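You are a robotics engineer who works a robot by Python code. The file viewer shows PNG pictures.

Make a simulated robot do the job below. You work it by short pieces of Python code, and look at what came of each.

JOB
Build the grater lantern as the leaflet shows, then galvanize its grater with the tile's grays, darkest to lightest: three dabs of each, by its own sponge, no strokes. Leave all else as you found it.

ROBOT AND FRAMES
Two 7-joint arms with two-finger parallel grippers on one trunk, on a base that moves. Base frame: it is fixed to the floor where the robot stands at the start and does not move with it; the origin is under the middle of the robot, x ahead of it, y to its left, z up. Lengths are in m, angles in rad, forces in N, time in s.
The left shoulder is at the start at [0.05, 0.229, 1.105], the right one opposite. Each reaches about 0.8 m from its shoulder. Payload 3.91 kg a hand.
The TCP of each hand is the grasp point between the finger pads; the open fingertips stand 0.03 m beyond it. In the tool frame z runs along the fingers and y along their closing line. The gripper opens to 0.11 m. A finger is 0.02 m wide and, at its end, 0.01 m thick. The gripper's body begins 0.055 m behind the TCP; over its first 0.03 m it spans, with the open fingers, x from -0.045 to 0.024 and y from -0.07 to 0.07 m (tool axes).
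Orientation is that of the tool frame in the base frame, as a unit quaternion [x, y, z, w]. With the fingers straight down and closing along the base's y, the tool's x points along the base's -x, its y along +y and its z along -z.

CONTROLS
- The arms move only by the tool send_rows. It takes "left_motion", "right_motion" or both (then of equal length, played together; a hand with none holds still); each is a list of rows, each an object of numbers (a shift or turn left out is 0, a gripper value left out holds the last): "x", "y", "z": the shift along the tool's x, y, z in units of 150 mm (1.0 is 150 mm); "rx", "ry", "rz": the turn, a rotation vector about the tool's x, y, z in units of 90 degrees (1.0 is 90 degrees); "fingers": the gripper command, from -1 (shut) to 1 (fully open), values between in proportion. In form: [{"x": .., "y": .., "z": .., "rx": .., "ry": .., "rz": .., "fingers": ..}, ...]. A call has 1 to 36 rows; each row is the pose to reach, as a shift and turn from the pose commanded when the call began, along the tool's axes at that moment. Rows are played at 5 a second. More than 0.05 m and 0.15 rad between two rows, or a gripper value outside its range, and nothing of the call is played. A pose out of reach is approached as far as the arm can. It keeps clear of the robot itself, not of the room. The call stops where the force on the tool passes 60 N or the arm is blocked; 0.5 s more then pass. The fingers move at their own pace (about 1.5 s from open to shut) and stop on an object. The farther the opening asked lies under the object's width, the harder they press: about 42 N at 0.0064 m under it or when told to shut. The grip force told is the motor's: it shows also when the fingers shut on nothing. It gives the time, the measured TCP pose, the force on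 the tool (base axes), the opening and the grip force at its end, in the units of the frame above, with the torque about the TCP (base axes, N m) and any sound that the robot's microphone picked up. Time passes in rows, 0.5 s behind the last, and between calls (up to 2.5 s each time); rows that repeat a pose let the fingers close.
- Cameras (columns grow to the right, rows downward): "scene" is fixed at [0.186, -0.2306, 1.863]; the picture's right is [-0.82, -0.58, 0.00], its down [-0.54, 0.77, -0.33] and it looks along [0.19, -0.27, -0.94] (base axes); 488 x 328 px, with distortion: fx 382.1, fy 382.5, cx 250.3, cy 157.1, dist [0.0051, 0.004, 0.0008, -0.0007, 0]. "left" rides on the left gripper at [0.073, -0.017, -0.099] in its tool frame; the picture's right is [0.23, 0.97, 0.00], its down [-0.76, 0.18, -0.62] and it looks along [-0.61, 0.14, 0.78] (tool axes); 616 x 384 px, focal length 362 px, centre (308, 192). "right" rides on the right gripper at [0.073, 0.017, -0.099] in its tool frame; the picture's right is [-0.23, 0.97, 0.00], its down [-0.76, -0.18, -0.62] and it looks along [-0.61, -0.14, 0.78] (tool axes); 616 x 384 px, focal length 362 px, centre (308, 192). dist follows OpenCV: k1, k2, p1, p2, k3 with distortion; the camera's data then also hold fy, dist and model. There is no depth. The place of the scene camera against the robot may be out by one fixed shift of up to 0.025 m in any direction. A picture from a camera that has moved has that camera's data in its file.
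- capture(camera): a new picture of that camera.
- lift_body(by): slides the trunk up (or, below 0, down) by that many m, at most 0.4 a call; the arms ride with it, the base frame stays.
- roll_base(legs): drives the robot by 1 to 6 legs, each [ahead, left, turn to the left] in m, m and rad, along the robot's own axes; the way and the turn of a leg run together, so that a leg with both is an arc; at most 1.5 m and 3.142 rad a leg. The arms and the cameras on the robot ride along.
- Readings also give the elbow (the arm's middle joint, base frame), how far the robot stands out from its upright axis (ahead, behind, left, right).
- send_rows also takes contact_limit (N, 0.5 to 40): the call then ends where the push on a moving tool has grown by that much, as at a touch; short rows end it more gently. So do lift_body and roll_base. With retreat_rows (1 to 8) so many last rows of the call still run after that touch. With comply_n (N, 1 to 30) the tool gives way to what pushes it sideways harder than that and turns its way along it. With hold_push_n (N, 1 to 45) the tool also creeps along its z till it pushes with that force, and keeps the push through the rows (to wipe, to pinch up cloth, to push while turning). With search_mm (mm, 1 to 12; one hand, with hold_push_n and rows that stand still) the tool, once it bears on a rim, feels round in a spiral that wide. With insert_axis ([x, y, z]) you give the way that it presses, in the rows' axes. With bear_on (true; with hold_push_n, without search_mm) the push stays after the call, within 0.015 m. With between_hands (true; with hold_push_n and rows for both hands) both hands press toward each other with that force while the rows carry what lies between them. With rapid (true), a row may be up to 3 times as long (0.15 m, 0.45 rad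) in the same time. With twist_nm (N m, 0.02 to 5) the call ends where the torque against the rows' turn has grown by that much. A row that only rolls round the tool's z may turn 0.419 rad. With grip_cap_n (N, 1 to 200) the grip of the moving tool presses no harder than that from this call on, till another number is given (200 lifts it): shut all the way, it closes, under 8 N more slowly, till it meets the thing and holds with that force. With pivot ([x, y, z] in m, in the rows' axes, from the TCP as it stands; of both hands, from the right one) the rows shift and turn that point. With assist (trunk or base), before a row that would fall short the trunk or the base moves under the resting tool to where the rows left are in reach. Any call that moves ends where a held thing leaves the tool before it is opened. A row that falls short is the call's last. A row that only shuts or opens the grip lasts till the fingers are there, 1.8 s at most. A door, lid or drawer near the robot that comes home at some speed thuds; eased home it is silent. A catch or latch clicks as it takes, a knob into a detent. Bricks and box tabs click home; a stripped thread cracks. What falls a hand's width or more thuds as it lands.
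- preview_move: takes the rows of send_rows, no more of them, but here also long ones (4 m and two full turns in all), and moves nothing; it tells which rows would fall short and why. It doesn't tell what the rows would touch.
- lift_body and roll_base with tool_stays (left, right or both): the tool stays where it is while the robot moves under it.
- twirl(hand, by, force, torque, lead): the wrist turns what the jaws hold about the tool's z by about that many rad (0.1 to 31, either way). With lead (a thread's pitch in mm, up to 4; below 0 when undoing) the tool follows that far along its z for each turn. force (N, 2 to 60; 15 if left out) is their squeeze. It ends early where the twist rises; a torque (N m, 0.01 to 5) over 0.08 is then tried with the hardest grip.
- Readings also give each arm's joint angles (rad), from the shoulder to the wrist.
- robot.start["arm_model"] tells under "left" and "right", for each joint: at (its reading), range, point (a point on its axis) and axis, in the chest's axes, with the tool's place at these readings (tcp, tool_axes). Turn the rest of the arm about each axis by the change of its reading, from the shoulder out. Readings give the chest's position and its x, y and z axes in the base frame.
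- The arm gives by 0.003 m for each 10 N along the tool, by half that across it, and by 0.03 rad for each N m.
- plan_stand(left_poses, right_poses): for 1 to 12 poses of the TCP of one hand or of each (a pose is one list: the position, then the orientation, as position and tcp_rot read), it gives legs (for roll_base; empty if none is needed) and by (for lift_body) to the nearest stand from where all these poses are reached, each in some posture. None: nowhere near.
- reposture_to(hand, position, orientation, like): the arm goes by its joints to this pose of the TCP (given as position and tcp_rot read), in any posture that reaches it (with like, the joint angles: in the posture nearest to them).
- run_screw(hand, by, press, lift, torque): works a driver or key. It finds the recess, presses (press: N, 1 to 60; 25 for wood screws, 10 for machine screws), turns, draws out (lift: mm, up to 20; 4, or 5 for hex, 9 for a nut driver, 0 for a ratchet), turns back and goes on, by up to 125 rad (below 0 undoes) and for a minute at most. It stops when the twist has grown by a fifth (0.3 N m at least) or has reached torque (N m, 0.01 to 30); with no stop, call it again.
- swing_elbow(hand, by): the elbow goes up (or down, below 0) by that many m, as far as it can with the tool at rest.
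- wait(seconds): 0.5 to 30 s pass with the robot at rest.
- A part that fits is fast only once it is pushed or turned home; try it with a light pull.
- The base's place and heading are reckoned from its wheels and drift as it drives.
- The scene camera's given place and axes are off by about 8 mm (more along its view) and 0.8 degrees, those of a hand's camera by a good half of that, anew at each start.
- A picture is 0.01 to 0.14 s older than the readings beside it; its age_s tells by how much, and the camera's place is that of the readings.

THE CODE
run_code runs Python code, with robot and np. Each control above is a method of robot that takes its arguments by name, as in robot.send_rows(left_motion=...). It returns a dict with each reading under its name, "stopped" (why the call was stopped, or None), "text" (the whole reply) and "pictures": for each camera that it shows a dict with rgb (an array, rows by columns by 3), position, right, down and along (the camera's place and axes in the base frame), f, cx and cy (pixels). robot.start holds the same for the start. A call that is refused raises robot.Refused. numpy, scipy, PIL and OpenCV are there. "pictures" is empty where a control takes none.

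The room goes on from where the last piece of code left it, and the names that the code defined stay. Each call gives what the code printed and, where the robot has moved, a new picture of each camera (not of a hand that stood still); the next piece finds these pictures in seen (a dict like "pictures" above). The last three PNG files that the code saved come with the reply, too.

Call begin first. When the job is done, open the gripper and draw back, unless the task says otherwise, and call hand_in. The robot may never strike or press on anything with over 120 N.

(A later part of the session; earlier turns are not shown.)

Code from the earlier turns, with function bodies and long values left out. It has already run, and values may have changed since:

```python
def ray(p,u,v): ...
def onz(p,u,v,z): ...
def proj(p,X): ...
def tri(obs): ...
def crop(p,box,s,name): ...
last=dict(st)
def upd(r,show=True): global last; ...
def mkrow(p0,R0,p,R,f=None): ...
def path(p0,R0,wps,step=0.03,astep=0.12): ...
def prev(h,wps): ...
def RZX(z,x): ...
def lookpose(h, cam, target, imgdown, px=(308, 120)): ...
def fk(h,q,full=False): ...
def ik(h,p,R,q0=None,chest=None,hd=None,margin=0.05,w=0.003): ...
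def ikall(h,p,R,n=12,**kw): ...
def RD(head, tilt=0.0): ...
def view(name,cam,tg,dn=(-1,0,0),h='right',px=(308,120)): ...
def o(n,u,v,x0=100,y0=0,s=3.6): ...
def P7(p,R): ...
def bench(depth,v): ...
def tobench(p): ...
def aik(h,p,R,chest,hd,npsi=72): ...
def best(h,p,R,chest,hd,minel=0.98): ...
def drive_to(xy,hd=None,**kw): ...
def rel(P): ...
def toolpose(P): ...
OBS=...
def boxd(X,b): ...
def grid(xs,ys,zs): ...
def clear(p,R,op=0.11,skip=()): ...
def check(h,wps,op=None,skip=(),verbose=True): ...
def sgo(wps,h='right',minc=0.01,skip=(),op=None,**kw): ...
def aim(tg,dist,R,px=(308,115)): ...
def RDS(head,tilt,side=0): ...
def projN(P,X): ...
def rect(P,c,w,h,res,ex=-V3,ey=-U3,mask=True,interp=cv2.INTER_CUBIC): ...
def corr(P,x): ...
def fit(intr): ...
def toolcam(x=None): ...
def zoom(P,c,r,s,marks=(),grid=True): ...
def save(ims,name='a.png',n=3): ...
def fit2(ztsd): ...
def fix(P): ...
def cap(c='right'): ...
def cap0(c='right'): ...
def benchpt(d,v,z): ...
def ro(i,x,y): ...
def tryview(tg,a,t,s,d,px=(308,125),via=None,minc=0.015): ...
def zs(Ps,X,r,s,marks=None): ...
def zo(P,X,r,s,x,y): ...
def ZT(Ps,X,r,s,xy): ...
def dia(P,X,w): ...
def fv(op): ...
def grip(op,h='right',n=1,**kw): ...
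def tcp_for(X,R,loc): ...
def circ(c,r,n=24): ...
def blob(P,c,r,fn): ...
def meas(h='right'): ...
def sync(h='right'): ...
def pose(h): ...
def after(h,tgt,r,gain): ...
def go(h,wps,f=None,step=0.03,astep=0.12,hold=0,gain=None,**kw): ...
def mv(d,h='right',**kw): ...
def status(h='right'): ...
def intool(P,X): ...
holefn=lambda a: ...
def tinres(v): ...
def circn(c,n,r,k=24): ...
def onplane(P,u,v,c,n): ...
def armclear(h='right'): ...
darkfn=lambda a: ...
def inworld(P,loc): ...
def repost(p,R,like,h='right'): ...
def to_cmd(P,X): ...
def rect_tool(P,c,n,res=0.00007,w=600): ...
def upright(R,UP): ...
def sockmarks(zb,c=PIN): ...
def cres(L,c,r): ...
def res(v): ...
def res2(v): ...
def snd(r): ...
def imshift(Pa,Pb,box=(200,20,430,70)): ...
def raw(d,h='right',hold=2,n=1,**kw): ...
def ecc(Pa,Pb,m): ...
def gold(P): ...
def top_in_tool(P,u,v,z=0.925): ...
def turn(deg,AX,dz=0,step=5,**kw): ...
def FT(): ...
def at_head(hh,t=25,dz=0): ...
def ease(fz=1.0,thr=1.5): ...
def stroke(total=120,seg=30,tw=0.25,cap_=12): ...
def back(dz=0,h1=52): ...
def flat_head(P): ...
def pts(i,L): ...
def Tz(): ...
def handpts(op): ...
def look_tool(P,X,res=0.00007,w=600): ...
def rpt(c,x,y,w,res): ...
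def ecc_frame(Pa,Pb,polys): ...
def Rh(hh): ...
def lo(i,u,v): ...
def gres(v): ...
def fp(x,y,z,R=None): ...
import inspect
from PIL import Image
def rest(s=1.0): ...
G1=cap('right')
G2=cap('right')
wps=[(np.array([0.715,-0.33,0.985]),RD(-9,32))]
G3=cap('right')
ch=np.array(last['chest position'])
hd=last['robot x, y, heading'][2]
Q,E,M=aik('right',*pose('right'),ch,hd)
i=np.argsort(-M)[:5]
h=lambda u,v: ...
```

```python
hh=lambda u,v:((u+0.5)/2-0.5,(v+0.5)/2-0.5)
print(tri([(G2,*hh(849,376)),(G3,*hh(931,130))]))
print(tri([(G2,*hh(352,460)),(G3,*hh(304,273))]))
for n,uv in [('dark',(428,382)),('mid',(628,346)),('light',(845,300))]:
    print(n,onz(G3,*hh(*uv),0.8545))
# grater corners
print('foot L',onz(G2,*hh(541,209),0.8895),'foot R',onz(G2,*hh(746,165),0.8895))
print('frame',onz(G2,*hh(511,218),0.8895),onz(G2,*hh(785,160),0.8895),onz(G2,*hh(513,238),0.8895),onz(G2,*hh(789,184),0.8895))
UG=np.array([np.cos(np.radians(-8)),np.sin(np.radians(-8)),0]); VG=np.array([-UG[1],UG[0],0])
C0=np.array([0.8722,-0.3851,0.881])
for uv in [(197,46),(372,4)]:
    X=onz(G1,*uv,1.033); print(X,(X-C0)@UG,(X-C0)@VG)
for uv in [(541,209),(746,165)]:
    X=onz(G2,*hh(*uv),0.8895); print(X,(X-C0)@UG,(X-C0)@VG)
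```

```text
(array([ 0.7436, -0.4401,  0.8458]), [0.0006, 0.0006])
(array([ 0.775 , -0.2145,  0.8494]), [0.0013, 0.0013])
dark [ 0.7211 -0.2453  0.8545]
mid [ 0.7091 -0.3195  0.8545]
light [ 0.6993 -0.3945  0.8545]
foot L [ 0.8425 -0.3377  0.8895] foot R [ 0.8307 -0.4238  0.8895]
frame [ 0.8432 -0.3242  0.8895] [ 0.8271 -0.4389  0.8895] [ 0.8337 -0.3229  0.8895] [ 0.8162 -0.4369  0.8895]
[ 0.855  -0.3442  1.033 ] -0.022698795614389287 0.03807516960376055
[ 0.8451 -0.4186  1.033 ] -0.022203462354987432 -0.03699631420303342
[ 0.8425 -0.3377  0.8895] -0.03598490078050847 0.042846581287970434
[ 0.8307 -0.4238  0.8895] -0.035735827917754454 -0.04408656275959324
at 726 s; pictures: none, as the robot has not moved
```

```python
def sols(p,R,minel=1.05,top=3,near=None):
    ch=np.array(last['chest position']); hd=last['robot x, y, heading'][2]
    Q,E,M=aik('right',p,R,ch,hd)
    if len(Q)==0: print('  none'); return
    for sg in (1,-1):
        m=(E[:,2]>minel)&(np.sign(Q[:,5])==sg)&(Q[:,1]>0)
        if m.sum()==0: print('  br',sg,'none'); continue
        i=np.where(m)[0]; i=i[np.argsort(-M[i]+0.0*E[i,2])][:1]
        print('  br',sg,'n',m.sum(),'M',M[i].round(2),Q[i[0]].round(2),E[i[0]].round(2),'elz range',E[m,2].min().round(2),E[m,2].max().round(2))
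am=robot.start['arm_model']['right']
print([ (np.round(j['range'],2)) for j in (am['joints'] if 'joints' in am else [])] or am)
for hd_,t_,p_ in [(-30,30,(0.57,-0.53,0.98)),(-60,30,(0.56,-0.53,0.98)),(-90,30,(0.55,-0.53,0.98))]:
    print(hd_,t_); sols(np.array(p_),RD(hd_,t_)); check('right',[(np.array(p_),RD(hd_,t_))])
```

```text
{'at': [-0.06301, 1.94918, 0.55711, 2.25741, -0.9704, 1.67517, -2.30122], 'range': [[-1.15192, 2.96706], [-0.40143, 2.56563], [-2.56563, 2.56563], [0.03491, 2.51327], [-2.86234, 2.86234], [-2.00713, 2.00713], [-3.00197, 3.00197]], 'point': [[0.05, -0.1646, 0.0], [0.05, -0.229, 0.0], [0.0522, -0.3154, 0.0343], [0.0748, -0.5132, 0.123], [0.15, -0.454, 0.1443], [0.2856, -0.303, 0.1655], [0.2856, -0.3031, 0.1105]], 'axis': [[0.0, -1.0, 0.0], [-0.998, 0.0, 0.0629], [0.0232, -0.9293, 0.3687], [-0.478, 0.3135, 0.8205], [0.6644, 0.7401, 0.1043], [-0.7441, 0.6681, -0.0003], [0.0003, -0.0001, -1.0]], 'slides': [False, False, False, False, False, False, False], 'tcp': [0.2856, -0.3031, -0.0245], 'tool_axes': [[-1.0, 0.0012, -0.0003], [0.0012, 1.0, -0.0001], [0.0003, -0.0001, -1.0]]}
-30 30
  br 1 n 49 M [0.32] [ 1.22  0.41  2.03  2.2   2.52  1.38 -1.33] [ 0.54 -0.19  1.17] elz range 1.05 1.44
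  br -1 n 54 M [0.32] [ 0.78  0.23  1.91  2.2  -0.43 -1.62  2.22] [ 0.46 -0.2   1.05] elz range 1.05 1.44
clear 0.050 leaflet | every row is in reach 
-60 30
  br 1 n 49 M [0.32] [ 0.81  0.13  1.81  2.2   2.44  1.41 -0.33] [ 0.45 -0.17  1.06] elz range 1.06 1.44
  br -1 n 60 M [0.32] [ 1.03  0.2   1.9   2.2  -0.77 -1.25  2.63] [ 0.49 -0.15  1.11] elz range 1.06 1.44
clear 0.054 leaflet | every row is in reach 
-90 30
  br 1 n 57 M [0.41] [0.79 0.12 1.71 2.1  2.11 1.42 0.31] [ 0.44 -0.17  1.05] elz range 1.05 1.44
  br -1 n 55 M [0.41] [ 2.28  0.7   2.09  2.1   0.64 -0.07  0.73] [ 0.54 -0.29  1.41] elz range 1.05 1.44
clear 0.067 leaflet | every row is in reach
at 726 s; pictures: scene
```

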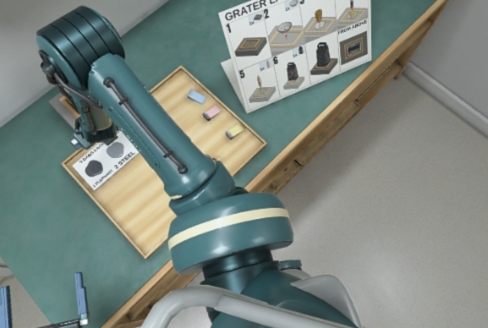

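```python
wps=[(np.array([0.66,-0.42,1.0]),RD(-30,35)),(np.array([0.575,-0.535,0.985]),RD(-55,32))]
r=sgo(wps,hold=2); status('right'); print(last['right_joint angles'],armclear())
S1=cap('right')
Image.fromarray(S1['rgb']).resize((1232,768),Image.LANCZOS).save('r.png')
```

```text
right p [ 0.5722 -0.5349  0.9848] cmd [ 0.5742 -0.535   0.9849] z [ 0.306  -0.4364 -0.8461] F [-0.2, -0.6, -0.2] T [0.0, -0.01, 0.01] open 0.1098 grip 0.1 t 728.1 el [0.4859, -0.4336, 1.445]
[-0.161, 2.243, -1.372, 2.194, 0.435, -0.524, -0.021] (0.134, 'leaflet')
at 728 s; pictures: scene, right, r.png
```

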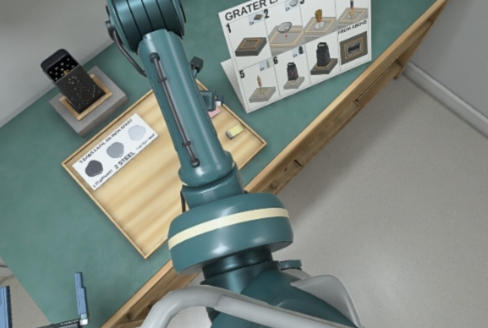

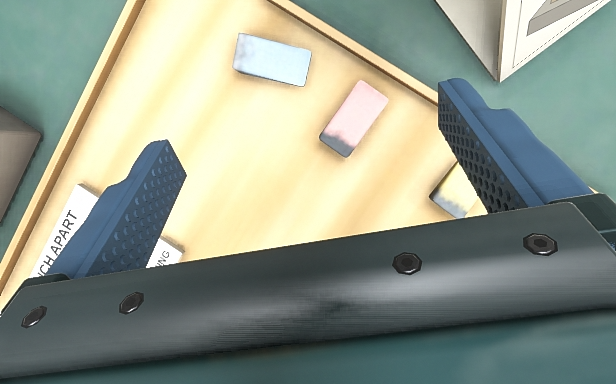

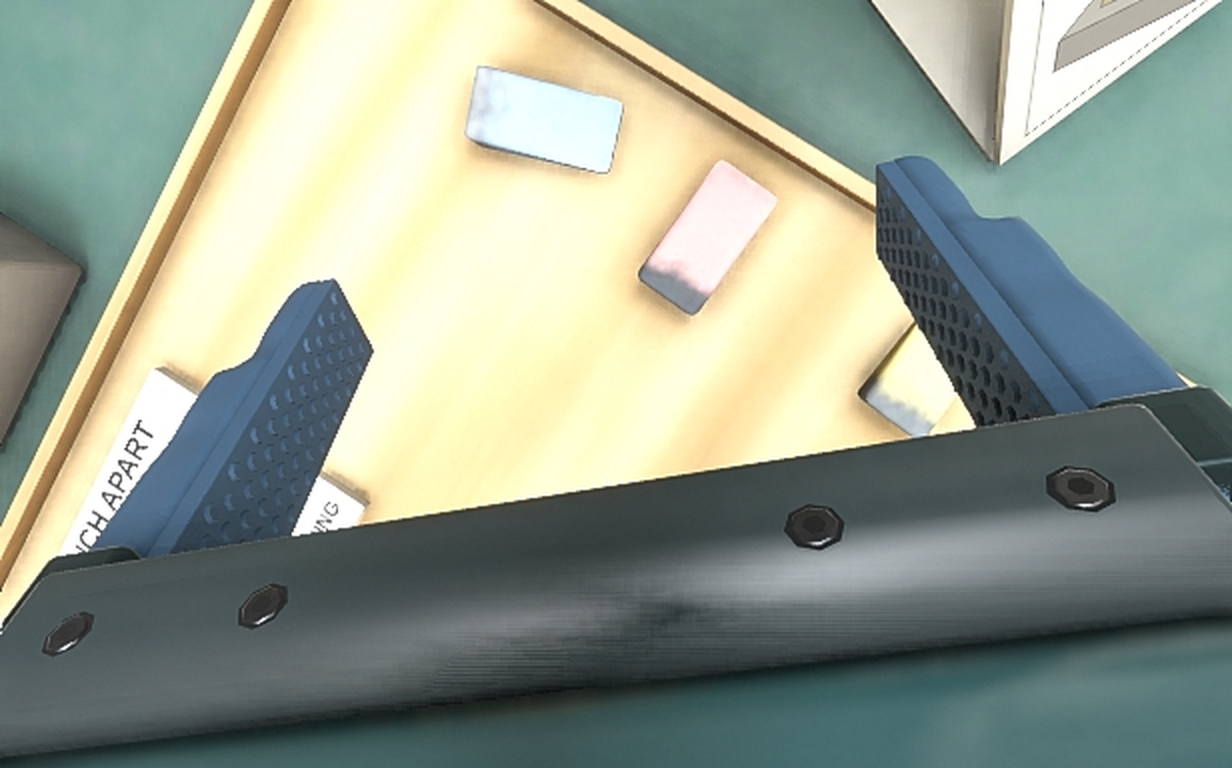

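```python
wps=[(np.array([0.53,-0.535,0.985]),RD(-80,36))]
r=sgo(wps,hold=2); status('right'); print(last['right_joint angles'],armclear())
S2=cap('right')
Image.fromarray(S2['rgb']).resize((1232,768),Image.LANCZOS).save('r.png')
wps=[(np.array([0.555,-0.47,0.94]),RD(-80,68))]
print(check('right',wps))
r=sgo(wps,hold=2); status('right'); print(last['right_joint angles'],armclear())
S3=cap('right')
Image.fromarray(S3['rgb']).resize((1232,768),Image.LANCZOS).save('r2.png')
```

```text
right p [ 0.5299 -0.535   0.9866] cmd [ 0.53  -0.535  0.985] z [ 0.0998 -0.5804 -0.8082] F [0.0, -0.1, 0.6] T [-0.01, 0.02, 0.02] open 0.1098 grip 0.0 t 729.4 el [0.5049, -0.4099, 1.4423]
[-0.312, 2.246, -1.222, 2.238, 0.888, -0.62, 0.075] (0.16, 'leaflet')
clear 0.058 rings | every row is in reach 
(True, (0.057880089182369636, 'rings'))
right p [ 0.5533 -0.4695  0.9404] cmd [ 0.5545 -0.4699  0.9401] z [ 0.1572 -0.9153 -0.3709] F [0.8, -0.1, 0.7] T [-0.01, 0.03, 0.0] open 0.1098 grip 0.0 t 731.2 el [0.5061, -0.4927, 1.2327]
[-0.642, 1.489, -0.318, 1.99, 0.799, -1.948, -0.129] (0.107, 'bench')
at 731 s; pictures: scene, right, r.png, r2.png
```

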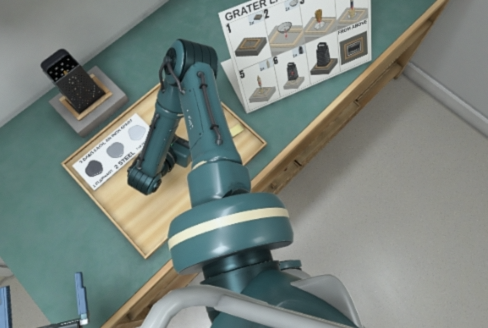

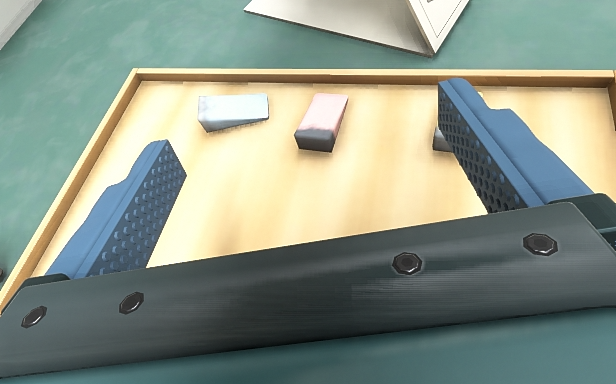

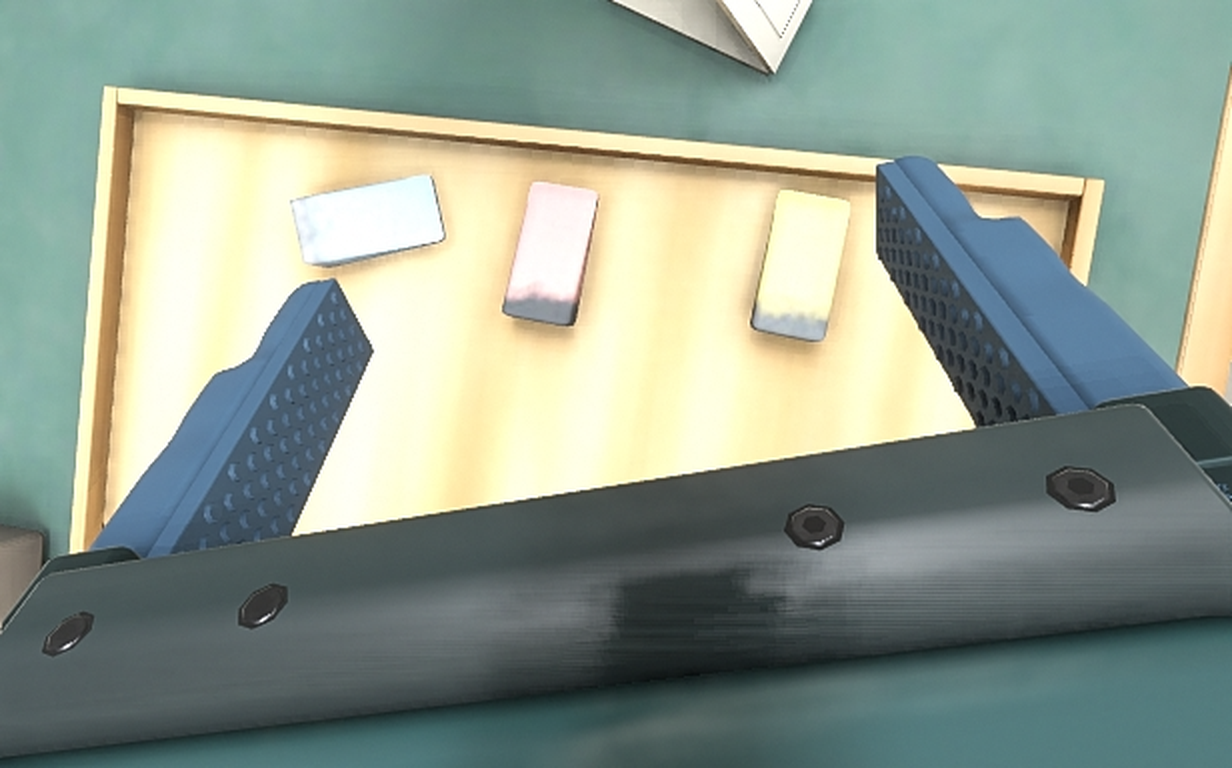

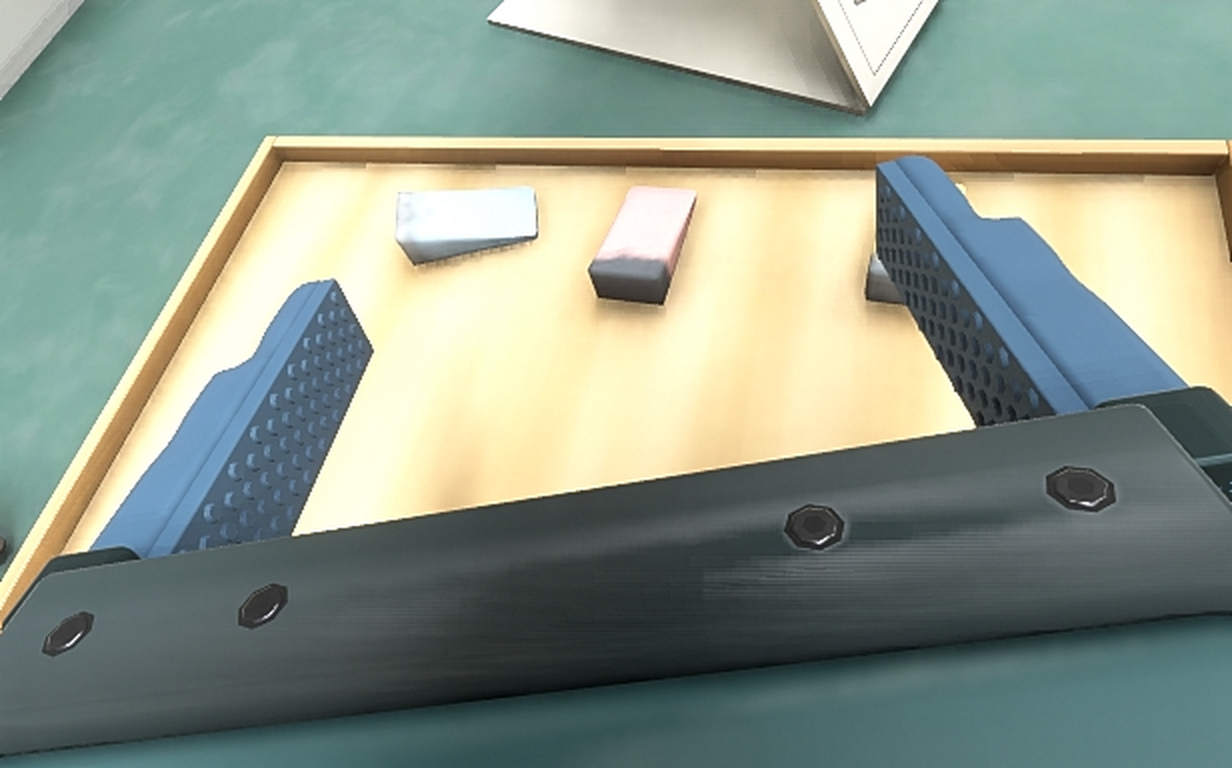

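```python
def big(P,box,s=8):
    im=Image.fromarray(P['rgb']).crop(box).resize(((box[2]-box[0])*s,(box[3]-box[1])*s),Image.BICUBIC); return im
from PIL import ImageDraw
def gridim(P,box,s=6,st=10):
    im=big(P,box,s); d=ImageDraw.Draw(im)
    for u in range((box[0]//st+1)*st,box[2],st):
        x=(u-box[0]+0.5)*s; d.line([(x,0),(x,8)],fill=(255,0,0)); d.text((x+2,8),str(u),fill=(255,0,0))
    for v in range((box[1]//st+1)*st,box[3],st):
        y=(v-box[1]+0.5)*s; d.line([(0,y),(8,y)],fill=(255,0,0)); d.text((10,y-5),str(v),fill=(255,0,0))
    return im
gridim(S1,(220,20,400,170),7).save('a.png')
gridim(S2,(135,75,315,175),7).save('b.png')
gridim(S3,(185,80,365,165),7).save('c.png')
```

```text
at 731 s; pictures: a.png, b.png, c.png
```

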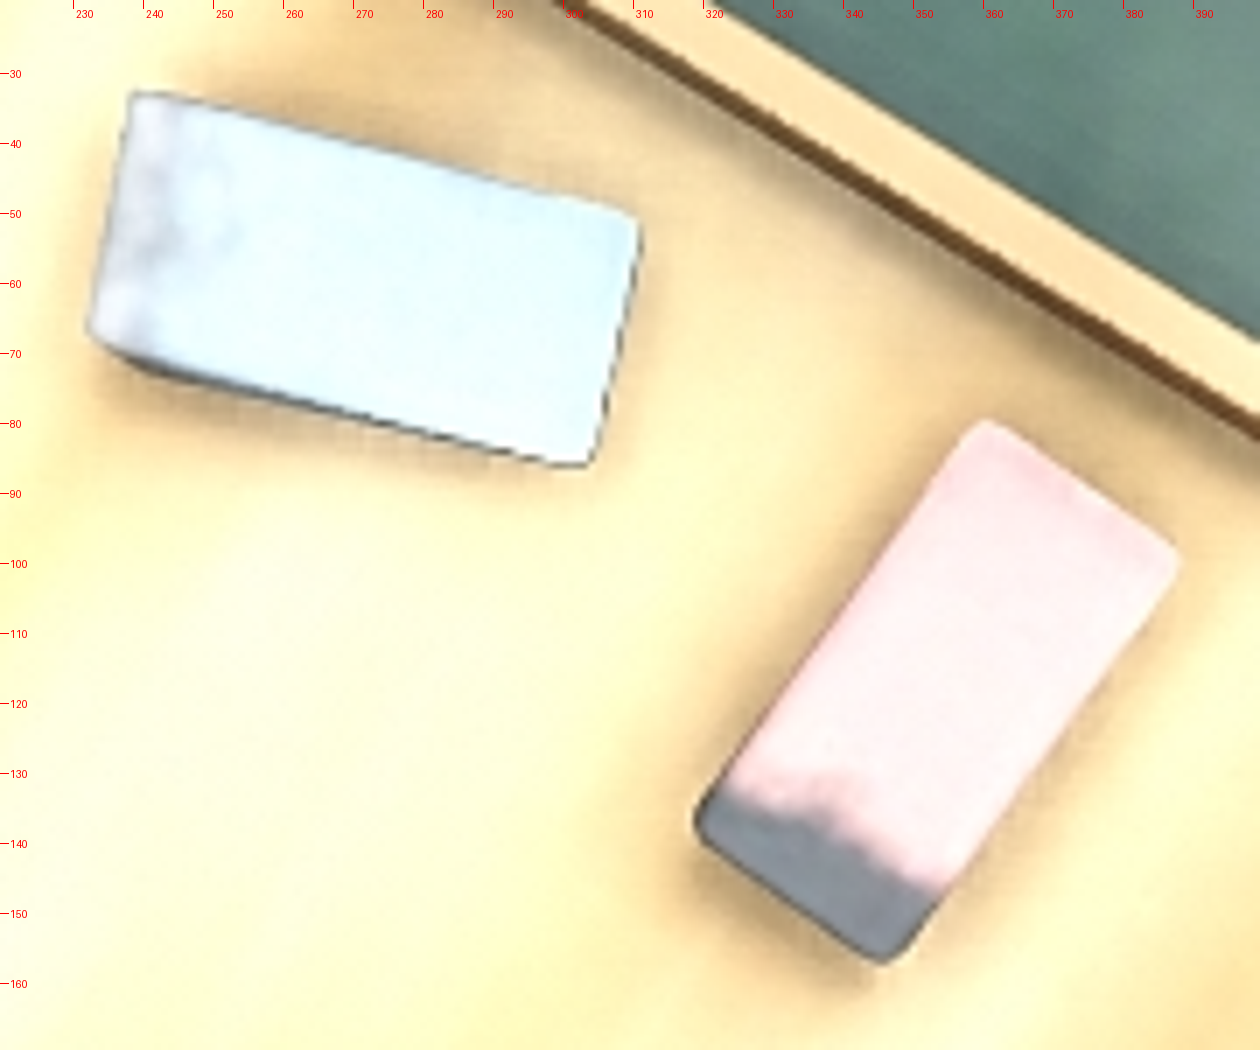

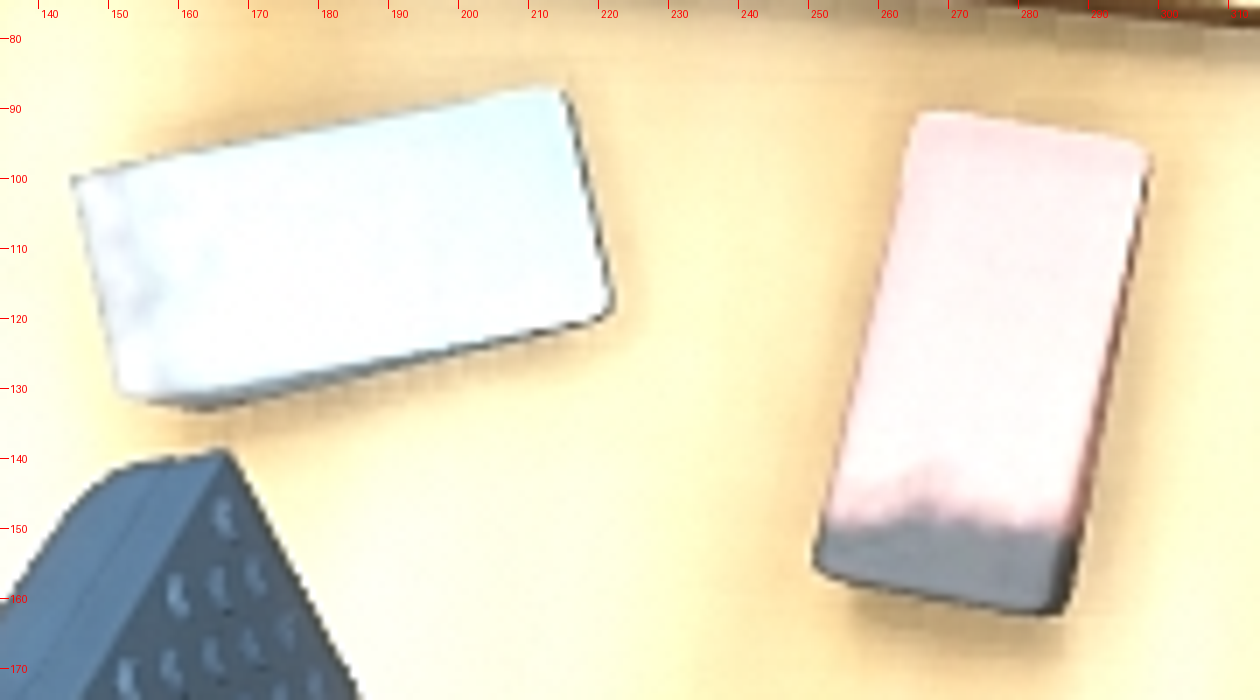

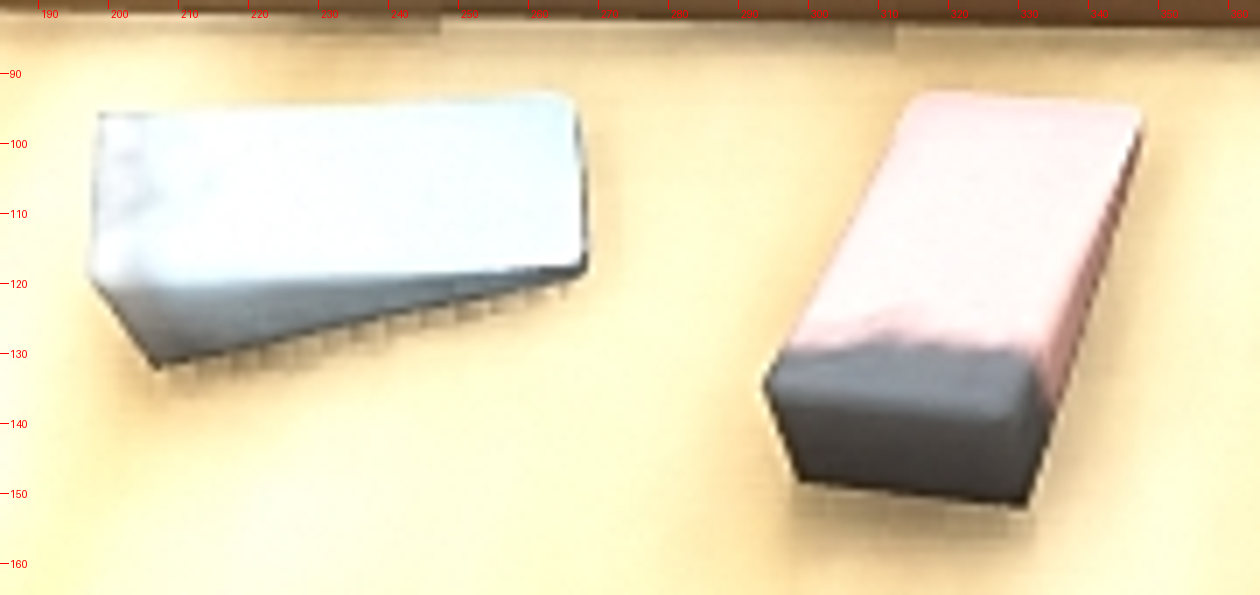

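```python
from scipy.optimize import least_squares
from scipy.spatial.transform import Rotation as Rot
def px(box,x,y,s=7): return (box[0]+x/s-0.5,box[1]+y/s-0.5)
b1,b2,b3=(220,20),(135,75),(185,80)
ob=[]
for P,b,n,d in [(S1,b1,'blue',dict(TL=(88,335),TR=(133,90),tl=(592,470),tr=(645,215),BL=(148,371))),
 (S1,b1,'pink',dict(TL=(885,970),TR=(688,828),tl=(1187,555),tr=(982,410))),
 (S2,b2,'blue',dict(TL=(120,398),TR=(72,178),tl=(617,315),tr=(565,82),BL=(205,411))),
 (S2,b2,'pink',dict(TL=(1062,620),TR=(810,572),tl=(1152,148),tr=(918,106))),
 (S3,b3,'blue',dict(TL=(88,275),TR=(98,115),BL=(157,370),tl=(588,263),tr=(573,90))),
 (S3,b3,'pink',dict(TL=(1022,412),TR=(762,385),BL=(1026,507),BR=(800,480),tl=(1143,108),tr=(915,90)))]:
    for k,v in d.items(): ob.append((P,n,k,px(b,*v)))
for P,d in [(S2,dict(TL=(824,343),TR=(751,330),tl=(851,199),tr=(779,189))),(S1,dict(TR=(859,395))),(S3,dict(BR=(867,299)))]:
    for k,v in d.items(): ob.append((P,'yellow',k,hh(*v)))
NM=['pink','yellow','blue']
def corners(sh):
    L,W,H,h0,s=sh
    return dict(TL=(-s,W/2,H),TR=(-s,-W/2,H),BL=(0,W/2,0),BR=(0,-W/2,0),tl=(-L,W/2,h0),tr=(-L,-W/2,h0))
def res(x):
    c=corners(x[:5]); out=[]
    for P,n,k,uv in ob:
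        i=NM.index(n); q=x[6+3*i:9+3*i]
        X=Rot.from_euler('z',q[2]).apply(c[k])+np.array([q[0],q[1],x[5]])
        j=[id(S1),id(S2),id(S3)].index(id(P))
        out+=list(np.ravel(projN(P,X[None]))[:2]-np.array(uv)+x[15+2*j:17+2*j])
    out+=list(x[15:]/2.0); out.append((x[5]-0.847)/0.002)
    return np.array(out)
x0=np.array([0.05,0.025,0.018,0.003,0,0.847,0.56,-0.55,1.4,0.47,-0.54,1.5,0.65,-0.59,0]+[0]*6,float)
s_=least_squares(res,x0,x_scale=[0.001]*6+[0.001,0.001,0.02]*3+[1]*6)
print(np.sqrt(np.mean(s_.fun**2)), s_.x[:6].round(4), s_.x[15:].round(1))
SP={n:(s_.x[6+3*i],s_.x[7+3*i],np.degrees(s_.x[8+3*i])) for i,n in enumerate(NM)}; print(SP)
SH=s_.x[:5]
print('leaflet corner',tri([(S1,*hh(1000,163)),(S2,*hh(773,73)),(S3,*hh(866,110))]))
print('leaflet base far',onz(S3,*hh(487,20),0.843))
print('tray corner top',tri([(S2,*hh(105,86)),(S3,*hh(268,136))]), onz(S2,*hh(1105,180),0.862))
```

```text
0.7464082024564737 [ 0.0486  0.0244  0.015   0.0021 -0.0008  0.8474] [-0.2 -1.  -1.7 -0.3 -0.1 -0.2]
{'pink': (np.float64(0.5707319039286342), np.float64(-0.5459515834977425), np.float64(79.6234909121315)), 'yellow': (np.float64(0.484353414641213), np.float64(-0.5396141879070067), np.float64(77.78039994331111)), 'blue': (np.float64(0.6577760611764856), np.float64(-0.5785353618305012), np.float64(11.337811745024053))}
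leaflet corner (array([ 0.4881, -0.6327,  0.8413]), [0.0012, 0.0005, 0.0008])
leaflet base far [ 0.6554 -0.7165  0.843 ]
tray corner top (array([ 0.7401, -0.6375,  0.8556]), [0.0011, 0.0011]) [ 0.3876 -0.5865  0.862 ]
at 731 s; pictures: none, as the robot has not moved
```

```python
Ps=cap('scene'); Pl=cap('left')
print('top-left',tri([(Ps,219,13),(Pl,*hh(1088,82))]), 'bot-left',tri([(Ps,245,113),(Pl,*hh(1140,425))]))
print('bot right',onz(Ps,370,62,0.843))
def sols2(p,R,zs=(1.2,1.3,1.4)):
    ch=np.array(last['chest position']); hd=last['robot x, y, heading'][2]
    Q,E,M=aik('right',np.array(p),R,ch,hd)
    if len(Q)==0: print('  none'); return
    for sg in (1,-1):
        m=(np.sign(Q[:,5])==sg)&(Q[:,1]>1.0)&(Q[:,2]<0.3)
        i=np.where(m)[0]
        if len(i)==0: print('   br',sg,'none'); continue
        s=''
        for z in zs:
            k=i[np.argmin(abs(E[i,2]-z))]
            s+=' | el%s q%s M%.2f'%(E[k].round(2),Q[k,4:].round(2),M[k])
        print('   br',sg,s)
for n,p,R in [('pick a',(0.566,-0.565,0.877),RD(79.6,-20)),('pick b',(0.566,-0.565,0.877),RD(-100,20)),
  ('ypick a',(0.48,-0.56,0.877),RD(78,-20)),('ypick b',(0.48,-0.56,0.877),RD(-102,20)),
  ('set -8',(0.6,-0.40,0.877),RD(-8,-20)),('regrip -8',(0.58,-0.40,0.877),RD(-8,50)),
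  ('set 40',(0.6,-0.40,0.877),RD(40,-20)),('regrip 40',(0.58,-0.41,0.877),RD(40,50)),
  ('load -100',(0.715,-0.34,0.9),RD(-100,-40)),('load 80',(0.715,-0.30,0.9),RD(80,-40)),('load 130',(0.70,-0.30,0.9),RD(130,-40)),('load -140',(0.70,-0.33,0.9),RD(-140,-40)),
  ('dab lo',(0.80,-0.38,0.935),RD(-8,47.5)),('dab hi',(0.80,-0.38,1.02),RD(-8,47.5))]:
    print(n,clear(np.array(p),R,0.05,skip=('bench',))); sols2(p,R)
```

```text
top-left (array([ 0.6167, -0.7119,  1.1019]), [0.0015, 0.0015]) bot-left (array([ 0.4831, -0.6293,  0.8443]), [0.003, 0.003])
bot right [ 0.2708 -0.9968  0.843 ]
pick a (0.057670606085175845, 'leaflet')
   br 1  | el[ 0.33 -0.6   1.2 ] q[-2.18  1.32 -0.85] M0.22 | el[ 0.41 -0.57  1.3 ] q[-1.89  0.9  -0.61] M0.33 | el[ 0.52 -0.46  1.35] q[-1.47  0.3  -0.5 ] M0.66
   br -1  | el[ 0.33 -0.6   1.2 ] q[ 0.96 -1.32  2.3 ] M0.22 | el[ 0.41 -0.57  1.3 ] q[ 1.25 -0.9   2.53] M0.33 | el[ 0.52 -0.46  1.35] q[ 1.67 -0.3   2.64] M0.36
pick b (0.022005256723217903, 'leaflet')
   br 1  | el[ 0.33 -0.6   1.2 ] q[-2.18  1.32  2.29] M0.22 | el[ 0.41 -0.57  1.3 ] q[-1.89  0.9   2.52] M0.33 | el[ 0.52 -0.46  1.35] q[-1.49  0.3   2.65] M0.35
   br -1  | el[ 0.33 -0.6   1.2 ] q[ 0.96 -1.32 -0.85] M0.22 | el[ 0.41 -0.57  1.3 ] q[ 1.25 -0.9  -0.62] M0.33 | el[ 0.52 -0.46  1.35] q[ 1.66 -0.3  -0.49] M0.66
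ypick a (0.045985305562236706, 'leaflet')
   br 1  | el[ 0.27 -0.61  1.22] q[-2.28  1.28 -0.73] M0.03 | el[ 0.36 -0.6   1.3 ] q[-2.14  0.92 -0.43] M0.22 | el[ 0.5  -0.49  1.36] q[-2.25  0.36  0.21] M0.53
   br -1  | el[ 0.27 -0.61  1.22] q[ 0.86 -1.28  2.41] M0.03 | el[ 0.36 -0.6   1.3 ] q[ 1.   -0.92  2.71] M0.22 | el[ 0.5  -0.49  1.36] q[ 0.89 -0.36 -2.93] M0.07
ypick b (0.03644287183741053, 'leaflet')
   br 1  | el[ 0.27 -0.61  1.22] q[-2.28  1.28  2.41] M0.03 | el[ 0.36 -0.6   1.3 ] q[-2.14  0.92  2.71] M0.22 | el[ 0.5  -0.49  1.36] q[-2.25  0.36 -2.93] M0.07
   br -1  | el[ 0.27 -0.61  1.22] q[ 0.86 -1.28 -0.73] M0.03 | el[ 0.36 -0.6   1.3 ] q[ 1.   -0.92 -0.43] M0.22 | el[ 0.5  -0.49  1.36] q[ 0.89 -0.36  0.21] M0.53
set -8 (0.0795900935785084, 'rings')
   br 1  | el[ 0.44 -0.55  1.2 ] q[-1.52  1.33  0.68] M0.01 | el[ 0.51 -0.49  1.3 ] q[-0.94  0.87  0.5 ] M0.84 | el[ 0.56 -0.38  1.34] q[-0.1   0.65 -0.04] M0.22
   br -1  | el[ 0.44 -0.55  1.2 ] q[ 1.62 -1.33 -2.46] M0.01 | el[ 0.51 -0.49  1.3 ] q[ 2.2  -0.87 -2.64] M0.36 | el[ 0.55 -0.42  1.33] q[ 2.77 -0.68 -2.99] M0.01
regrip -8 (0.01878780957880534, 'rings')
   br 1  | el[ 0.51 -0.5   1.27] q[2.84 1.28 2.74] M0.02 | el[ 0.52 -0.48  1.27] q[2.86 1.3  2.81] M0.00 | el[ 0.52 -0.48  1.27] q[2.86 1.3  2.81] M0.00
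   br -1  | el[ 0.51 -0.5   1.27] q[-0.3  -1.28 -0.4 ] M0.38 | el[ 0.53 -0.46  1.27] q[-0.26 -1.32 -0.25] M0.07 | el[ 0.53 -0.46  1.27] q[-0.26 -1.32 -0.25] M0.07
set 40 (0.05940485056003126, 'rings')
   br 1  | el[ 0.49 -0.52  1.25] q[-1.62  1.23  0.14] M0.10 | el[ 0.52 -0.48  1.3 ] q[-1.38  0.97  0.12] M0.86 | el[ 0.57 -0.35  1.34] q[-0.59  0.53 -0.3 ] M0.16
   br -1  | el[ 0.38 -0.5   1.06] q[ 0.78 -1.93  2.97] M0.01 | el[ 0.56 -0.37  1.34] q[ 2.41 -0.57  2.94] M0.06 | el[ 0.57 -0.35  1.34] q[ 2.55 -0.53  2.84] M0.16
regrip 40 (0.016881318592405718, 'rings')
   br 1  | el[ 0.26 -0.6   1.2 ] q[-0.74  0.14 -1.48] M0.02 | el[ 0.48 -0.53  1.3 ] q[1.76 0.86 2.95] M0.06 | el[ 0.48 -0.53  1.3 ] q[1.76 0.86 2.95] M0.06
   br -1  | el[ 0.26 -0.6   1.2 ] q[ 2.4  -0.14  1.66] M0.02 | el[ 0.48 -0.53  1.3 ] q[-1.39 -0.86 -0.2 ] M0.23 | el[ 0.48 -0.53  1.3 ] q[-1.39 -0.86 -0.2 ] M0.23
load -100 (0.04428085135835416, 'block')
   br 1  | el[ 0.48 -0.53  1.25] q[-0.35  0.69  1.36] M0.05 | el[ 0.53 -0.46  1.3 ] q[0.57 0.73 0.78] M0.53 | el[ 0.56 -0.41  1.31] q[0.99 0.89 0.57] M0.11
   br -1  | el[ 0.48 -0.53  1.25] q[ 2.79 -0.69 -1.79] M0.05 | el[ 0.53 -0.46  1.3 ] q[-2.57 -0.73 -2.36] M0.29 | el[ 0.56 -0.41  1.31] q[-2.15 -0.89 -2.57] M0.11
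load 80 (0.053753065629229074, 'block')
   br 1  | el[ 0.56 -0.37  1.2 ] q[-1.83  1.64 -0.41] M0.37 | el[ 0.58 -0.33  1.25] q[-1.47  1.4  -0.39] M0.11 | el[ 0.58 -0.33  1.25] q[-1.47  1.4  -0.39] M0.11
   br -1  | el[ 0.56 -0.37  1.2 ] q[ 1.31 -1.64  2.73] M0.27 | el[ 0.58 -0.33  1.25] q[ 1.68 -1.4   2.75] M0.11 | el[ 0.58 -0.33  1.25] q[ 1.68 -1.4   2.75] M0.11
load 130 (0.07058065732041383, 'block')
   br 1  | el[ 0.53 -0.45  1.2 ] q[-2.47  1.51 -0.82] M0.40 | el[ 0.56 -0.4   1.27] q[-2.22  1.27 -0.59] M0.05 | el[ 0.56 -0.4   1.27] q[-2.22  1.27 -0.59] M0.05
   br -1  | el[ 0.53 -0.45  1.2 ] q[ 0.68 -1.51  2.32] M0.49 | el[ 0.56 -0.4   1.27] q[ 0.92 -1.27  2.55] M0.05 | el[ 0.56 -0.4   1.27] q[ 0.92 -1.27  2.55] M0.05
load -140 (0.06573519690572063, 'block')
   br 1  | el[ 0.41 -0.57  1.2 ] q[-2.01  0.34 -3.  ] M0.00 | el[ 0.49 -0.52  1.3 ] q[ 2.3   0.16 -0.62] M0.56 | el[ 0.56 -0.39  1.34] q[2.01 0.65 0.16] M0.29
   br -1  | el[ 0.41 -0.57  1.2 ] q[ 1.13 -0.34  0.14] M0.06 | el[ 0.49 -0.52  1.3 ] q[-0.84 -0.16  2.53] M0.48 | el[ 0.56 -0.39  1.34] q[-1.13 -0.65 -2.98] M0.02
dab lo (0.010332915197577286, 'grater')
   br 1  | el[ 0.48 -0.53  1.24] q[-2.79  0.75  1.72] M0.03 | el[ 0.52 -0.48  1.3 ] q[-2.86  0.64  2.2 ] M0.00 | el[ 0.52 -0.48  1.3 ] q[-2.86  0.64  2.2 ] M0.00
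   br -1  | el[ 0.48 -0.53  1.24] q[ 0.35 -0.75 -1.42] M0.03 | el[ 0.52 -0.48  1.3 ] q[ 0.28 -0.64 -0.94] M0.85 | el[ 0.56 -0.35  1.35] q[ 0.   -0.57 -0.04] M0.18
dab hi (0.010332915197577286, 'grater')
   br 1  | el[ 0.43 -0.55  1.2 ] q[-2.61  0.99  1.19] M0.26 | el[ 0.47 -0.53  1.3 ] q[-2.57  0.77  1.65] M0.29 | el[ 0.51 -0.44  1.4 ] q[-2.75  0.54  2.35] M0.11
   br -1  | el[ 0.43 -0.55  1.2 ] q[ 0.54 -0.99 -1.95] M0.28 | el[ 0.47 -0.53  1.3 ] q[ 0.57 -0.77 -1.5 ] M0.72 | el[ 0.51 -0.44  1.4 ] q[ 0.39 -0.54 -0.79] M0.52
at 731 s; pictures: none, as the robot has not moved
```

```python
OBS.pop('leaflet',None)
LC=np.array([0.487,-0.632]); le=np.array([-0.512,-0.859]); ln=np.array([0.859,-0.512])
for i in range(9):
    z0=0.843+0.03*i; f0=0.585*(z0-0.843)-0.003; b0=0.195
    c=LC+le*0.21+ln*(f0+b0)/2
    OBS['leaf%d'%i]=((c[0],c[1],z0+0.015),((b0-f0)/2,0.213,0.015),-30.8)
OBS['tile']=((0.708,-0.322,0.85),(0.052,0.116,0.005),-9)
SP0=dict(SP)
ZF=0.8472
def hv(h): return np.array([np.cos(np.radians(h)),np.sin(np.radians(h)),0])
def pick_pose(sp,R,back,gap=0.0015):
    # finger-end centre 'back' behind the thick end; lowest finger corner 'gap' above the tray
    a=hv(sp[2]); xz=abs(R.apply([1,0,0])[2])
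    tip=np.array([sp[0],sp[1],ZF+gap+0.01*xz])-a*back
    return tip-R.apply([0,0,0.03])
R1=RD(SP['pink'][2]-180,15); p1=pick_pose(SP['pink'],R1,0.023)
print(p1,clear(p1,R1,0.04,skip=('bench',)))
wps=[(np.array([0.555,-0.49,0.98]),RD(-85,45)),(np.array([0.565,-0.54,0.96]),RD(-100,20)),(p1+np.array([0,0,0.04]),R1)]
print(check('right',wps))
r=sgo(wps,hold=1); grip(0.042); status('right'); print(last['right_joint angles'],armclear())
H1=cap('right')
Image.fromarray(H1['rgb']).resize((1232,768),Image.LANCZOS).save('r.png')
```

```text
[ 0.568  -0.5609  0.8803] (0.036218218671441746, 'leaf4')
clear 0.041 bench | every row is in reach 
(True, (0.0406999999999999, 'bench'))
open 0.042 grip 0.0
right p [ 0.5685 -0.5609  0.9199] cmd [ 0.5681 -0.5609  0.9202] z [-0.0477 -0.2588 -0.9647] F [0.1, 0.3, 0.6] T [-0.01, 0.0, 0.04] open 0.042 grip 0.0 t 736.3 el [0.4915, -0.4802, 1.3901]
[0.019, 2.026, -1.496, 1.799, 1.878, -0.34, -0.805] (0.124, 'leaf6')
at 736 s; pictures: scene, right, r.png
```

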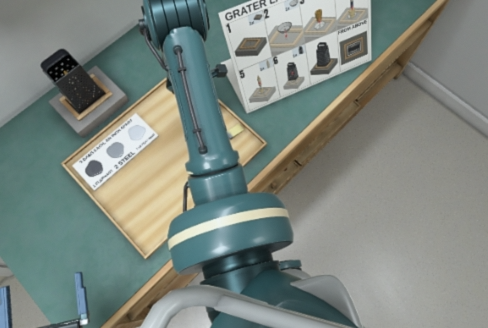

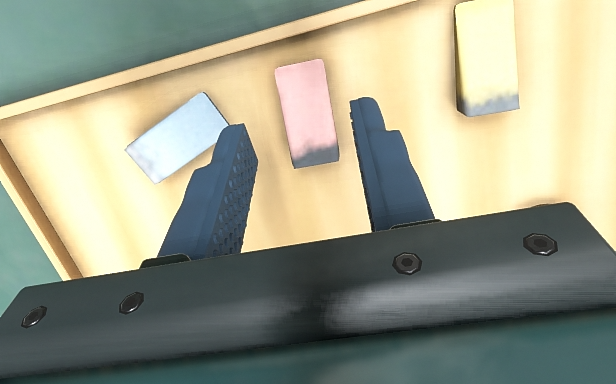

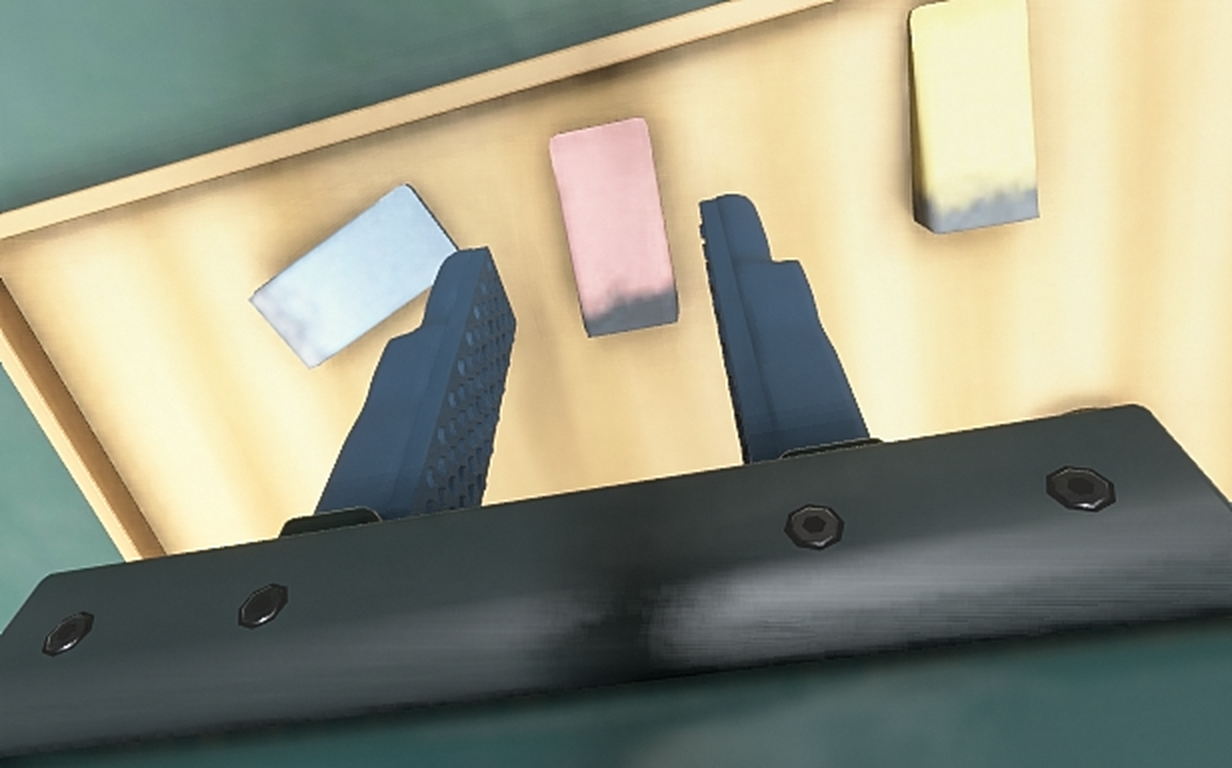

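```python
def sp_pts(sp,z=None):
    c=corners(SH); Rz=Rot.from_euler('z',sp[2],degrees=True)
    return {k:Rz.apply(v)+np.array([sp[0],sp[1],ZF if z is None else z]) for k,v in c.items()}
def overlay(P,ptsl,box=(0,0,616,384),s=2):
    im=big(P,box,s); d=ImageDraw.Draw(im)
    for pts in ptsl:
        uv={k:(np.ravel(projN(P,v[None]))[:2]-np.array(box[:2])+0.5)*s for k,v in pts.items()}
        for a,b in [('TL','TR'),('TL','BL'),('TR','BR'),('BL','BR'),('TL','tl'),('TR','tr'),('tl','tr'),('BL','tl'),('BR','tr')]:
            d.line([tuple(uv[a]),tuple(uv[b])],fill=(255,0,0))
    return im
overlay(H1,[sp_pts(SP[n]) for n in NM],(100,0,540,200),3).save('a.png')
```

```text
at 736 s; pictures: a.png
```

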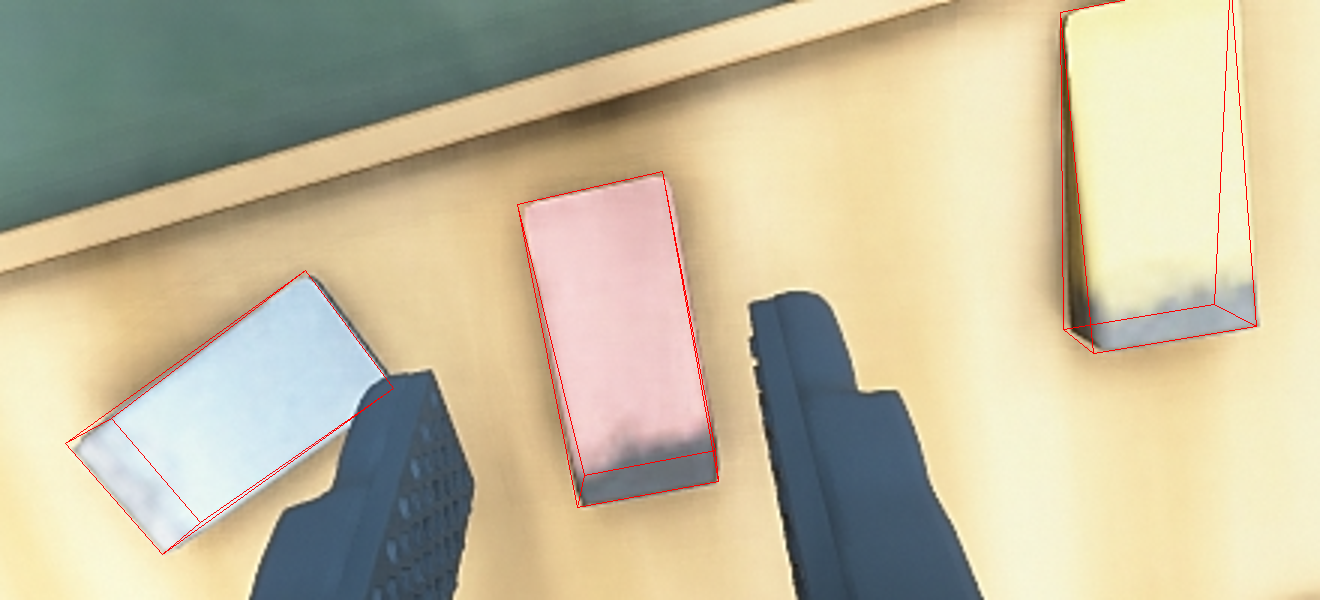

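```python
r=go('right',[(p1+np.array([0,0,0.006]),R1)],step=0.008,hold=1,contact_limit=3); print(r['stopped']); status('right')
r=go('right',[(p1+np.array([0,0,-0.004]),R1)],step=0.001,hold=1,contact_limit=2); print(r['stopped']); status('right')
print('p1',p1)
H2=cap('right')
overlay(H2,[sp_pts(SP['pink'])],(180,20,440,240),4).save('a.png')
```

```text
None
right p [ 0.5685 -0.5622  0.8858] cmd [ 0.568  -0.5609  0.8863] z [-0.0464 -0.26   -0.9645] F [0.4, -0.3, 1.0] T [-0.02, 0.03, -0.01] open 0.042 grip 0.1 t 738.1 el [0.5017, -0.4783, 1.3611]
STOPPED: stopped in row 11 (right hand): the force on the tool changed by as much as was asked; the commanded pose now lies on the row's line, as far along as the tool got
stopped in row 11 (right hand): the force on the tool changed by as much as was asked; the commanded pose now lies on the row's line, as far along as the tool got
right p [ 0.5686 -0.5612  0.8789] cmd [ 0.5686 -0.5612  0.8789] z [-0.0464 -0.2593 -0.9647] F [1.0, -0.2, 0.4] T [0.0, 0.01, 0.02] open 0.042 grip 0.1 t 740.7 el [0.5026, -0.483, 1.355]
p1 [ 0.568  -0.5609  0.8803]
at 741 s; pictures: scene, right, a.png
```

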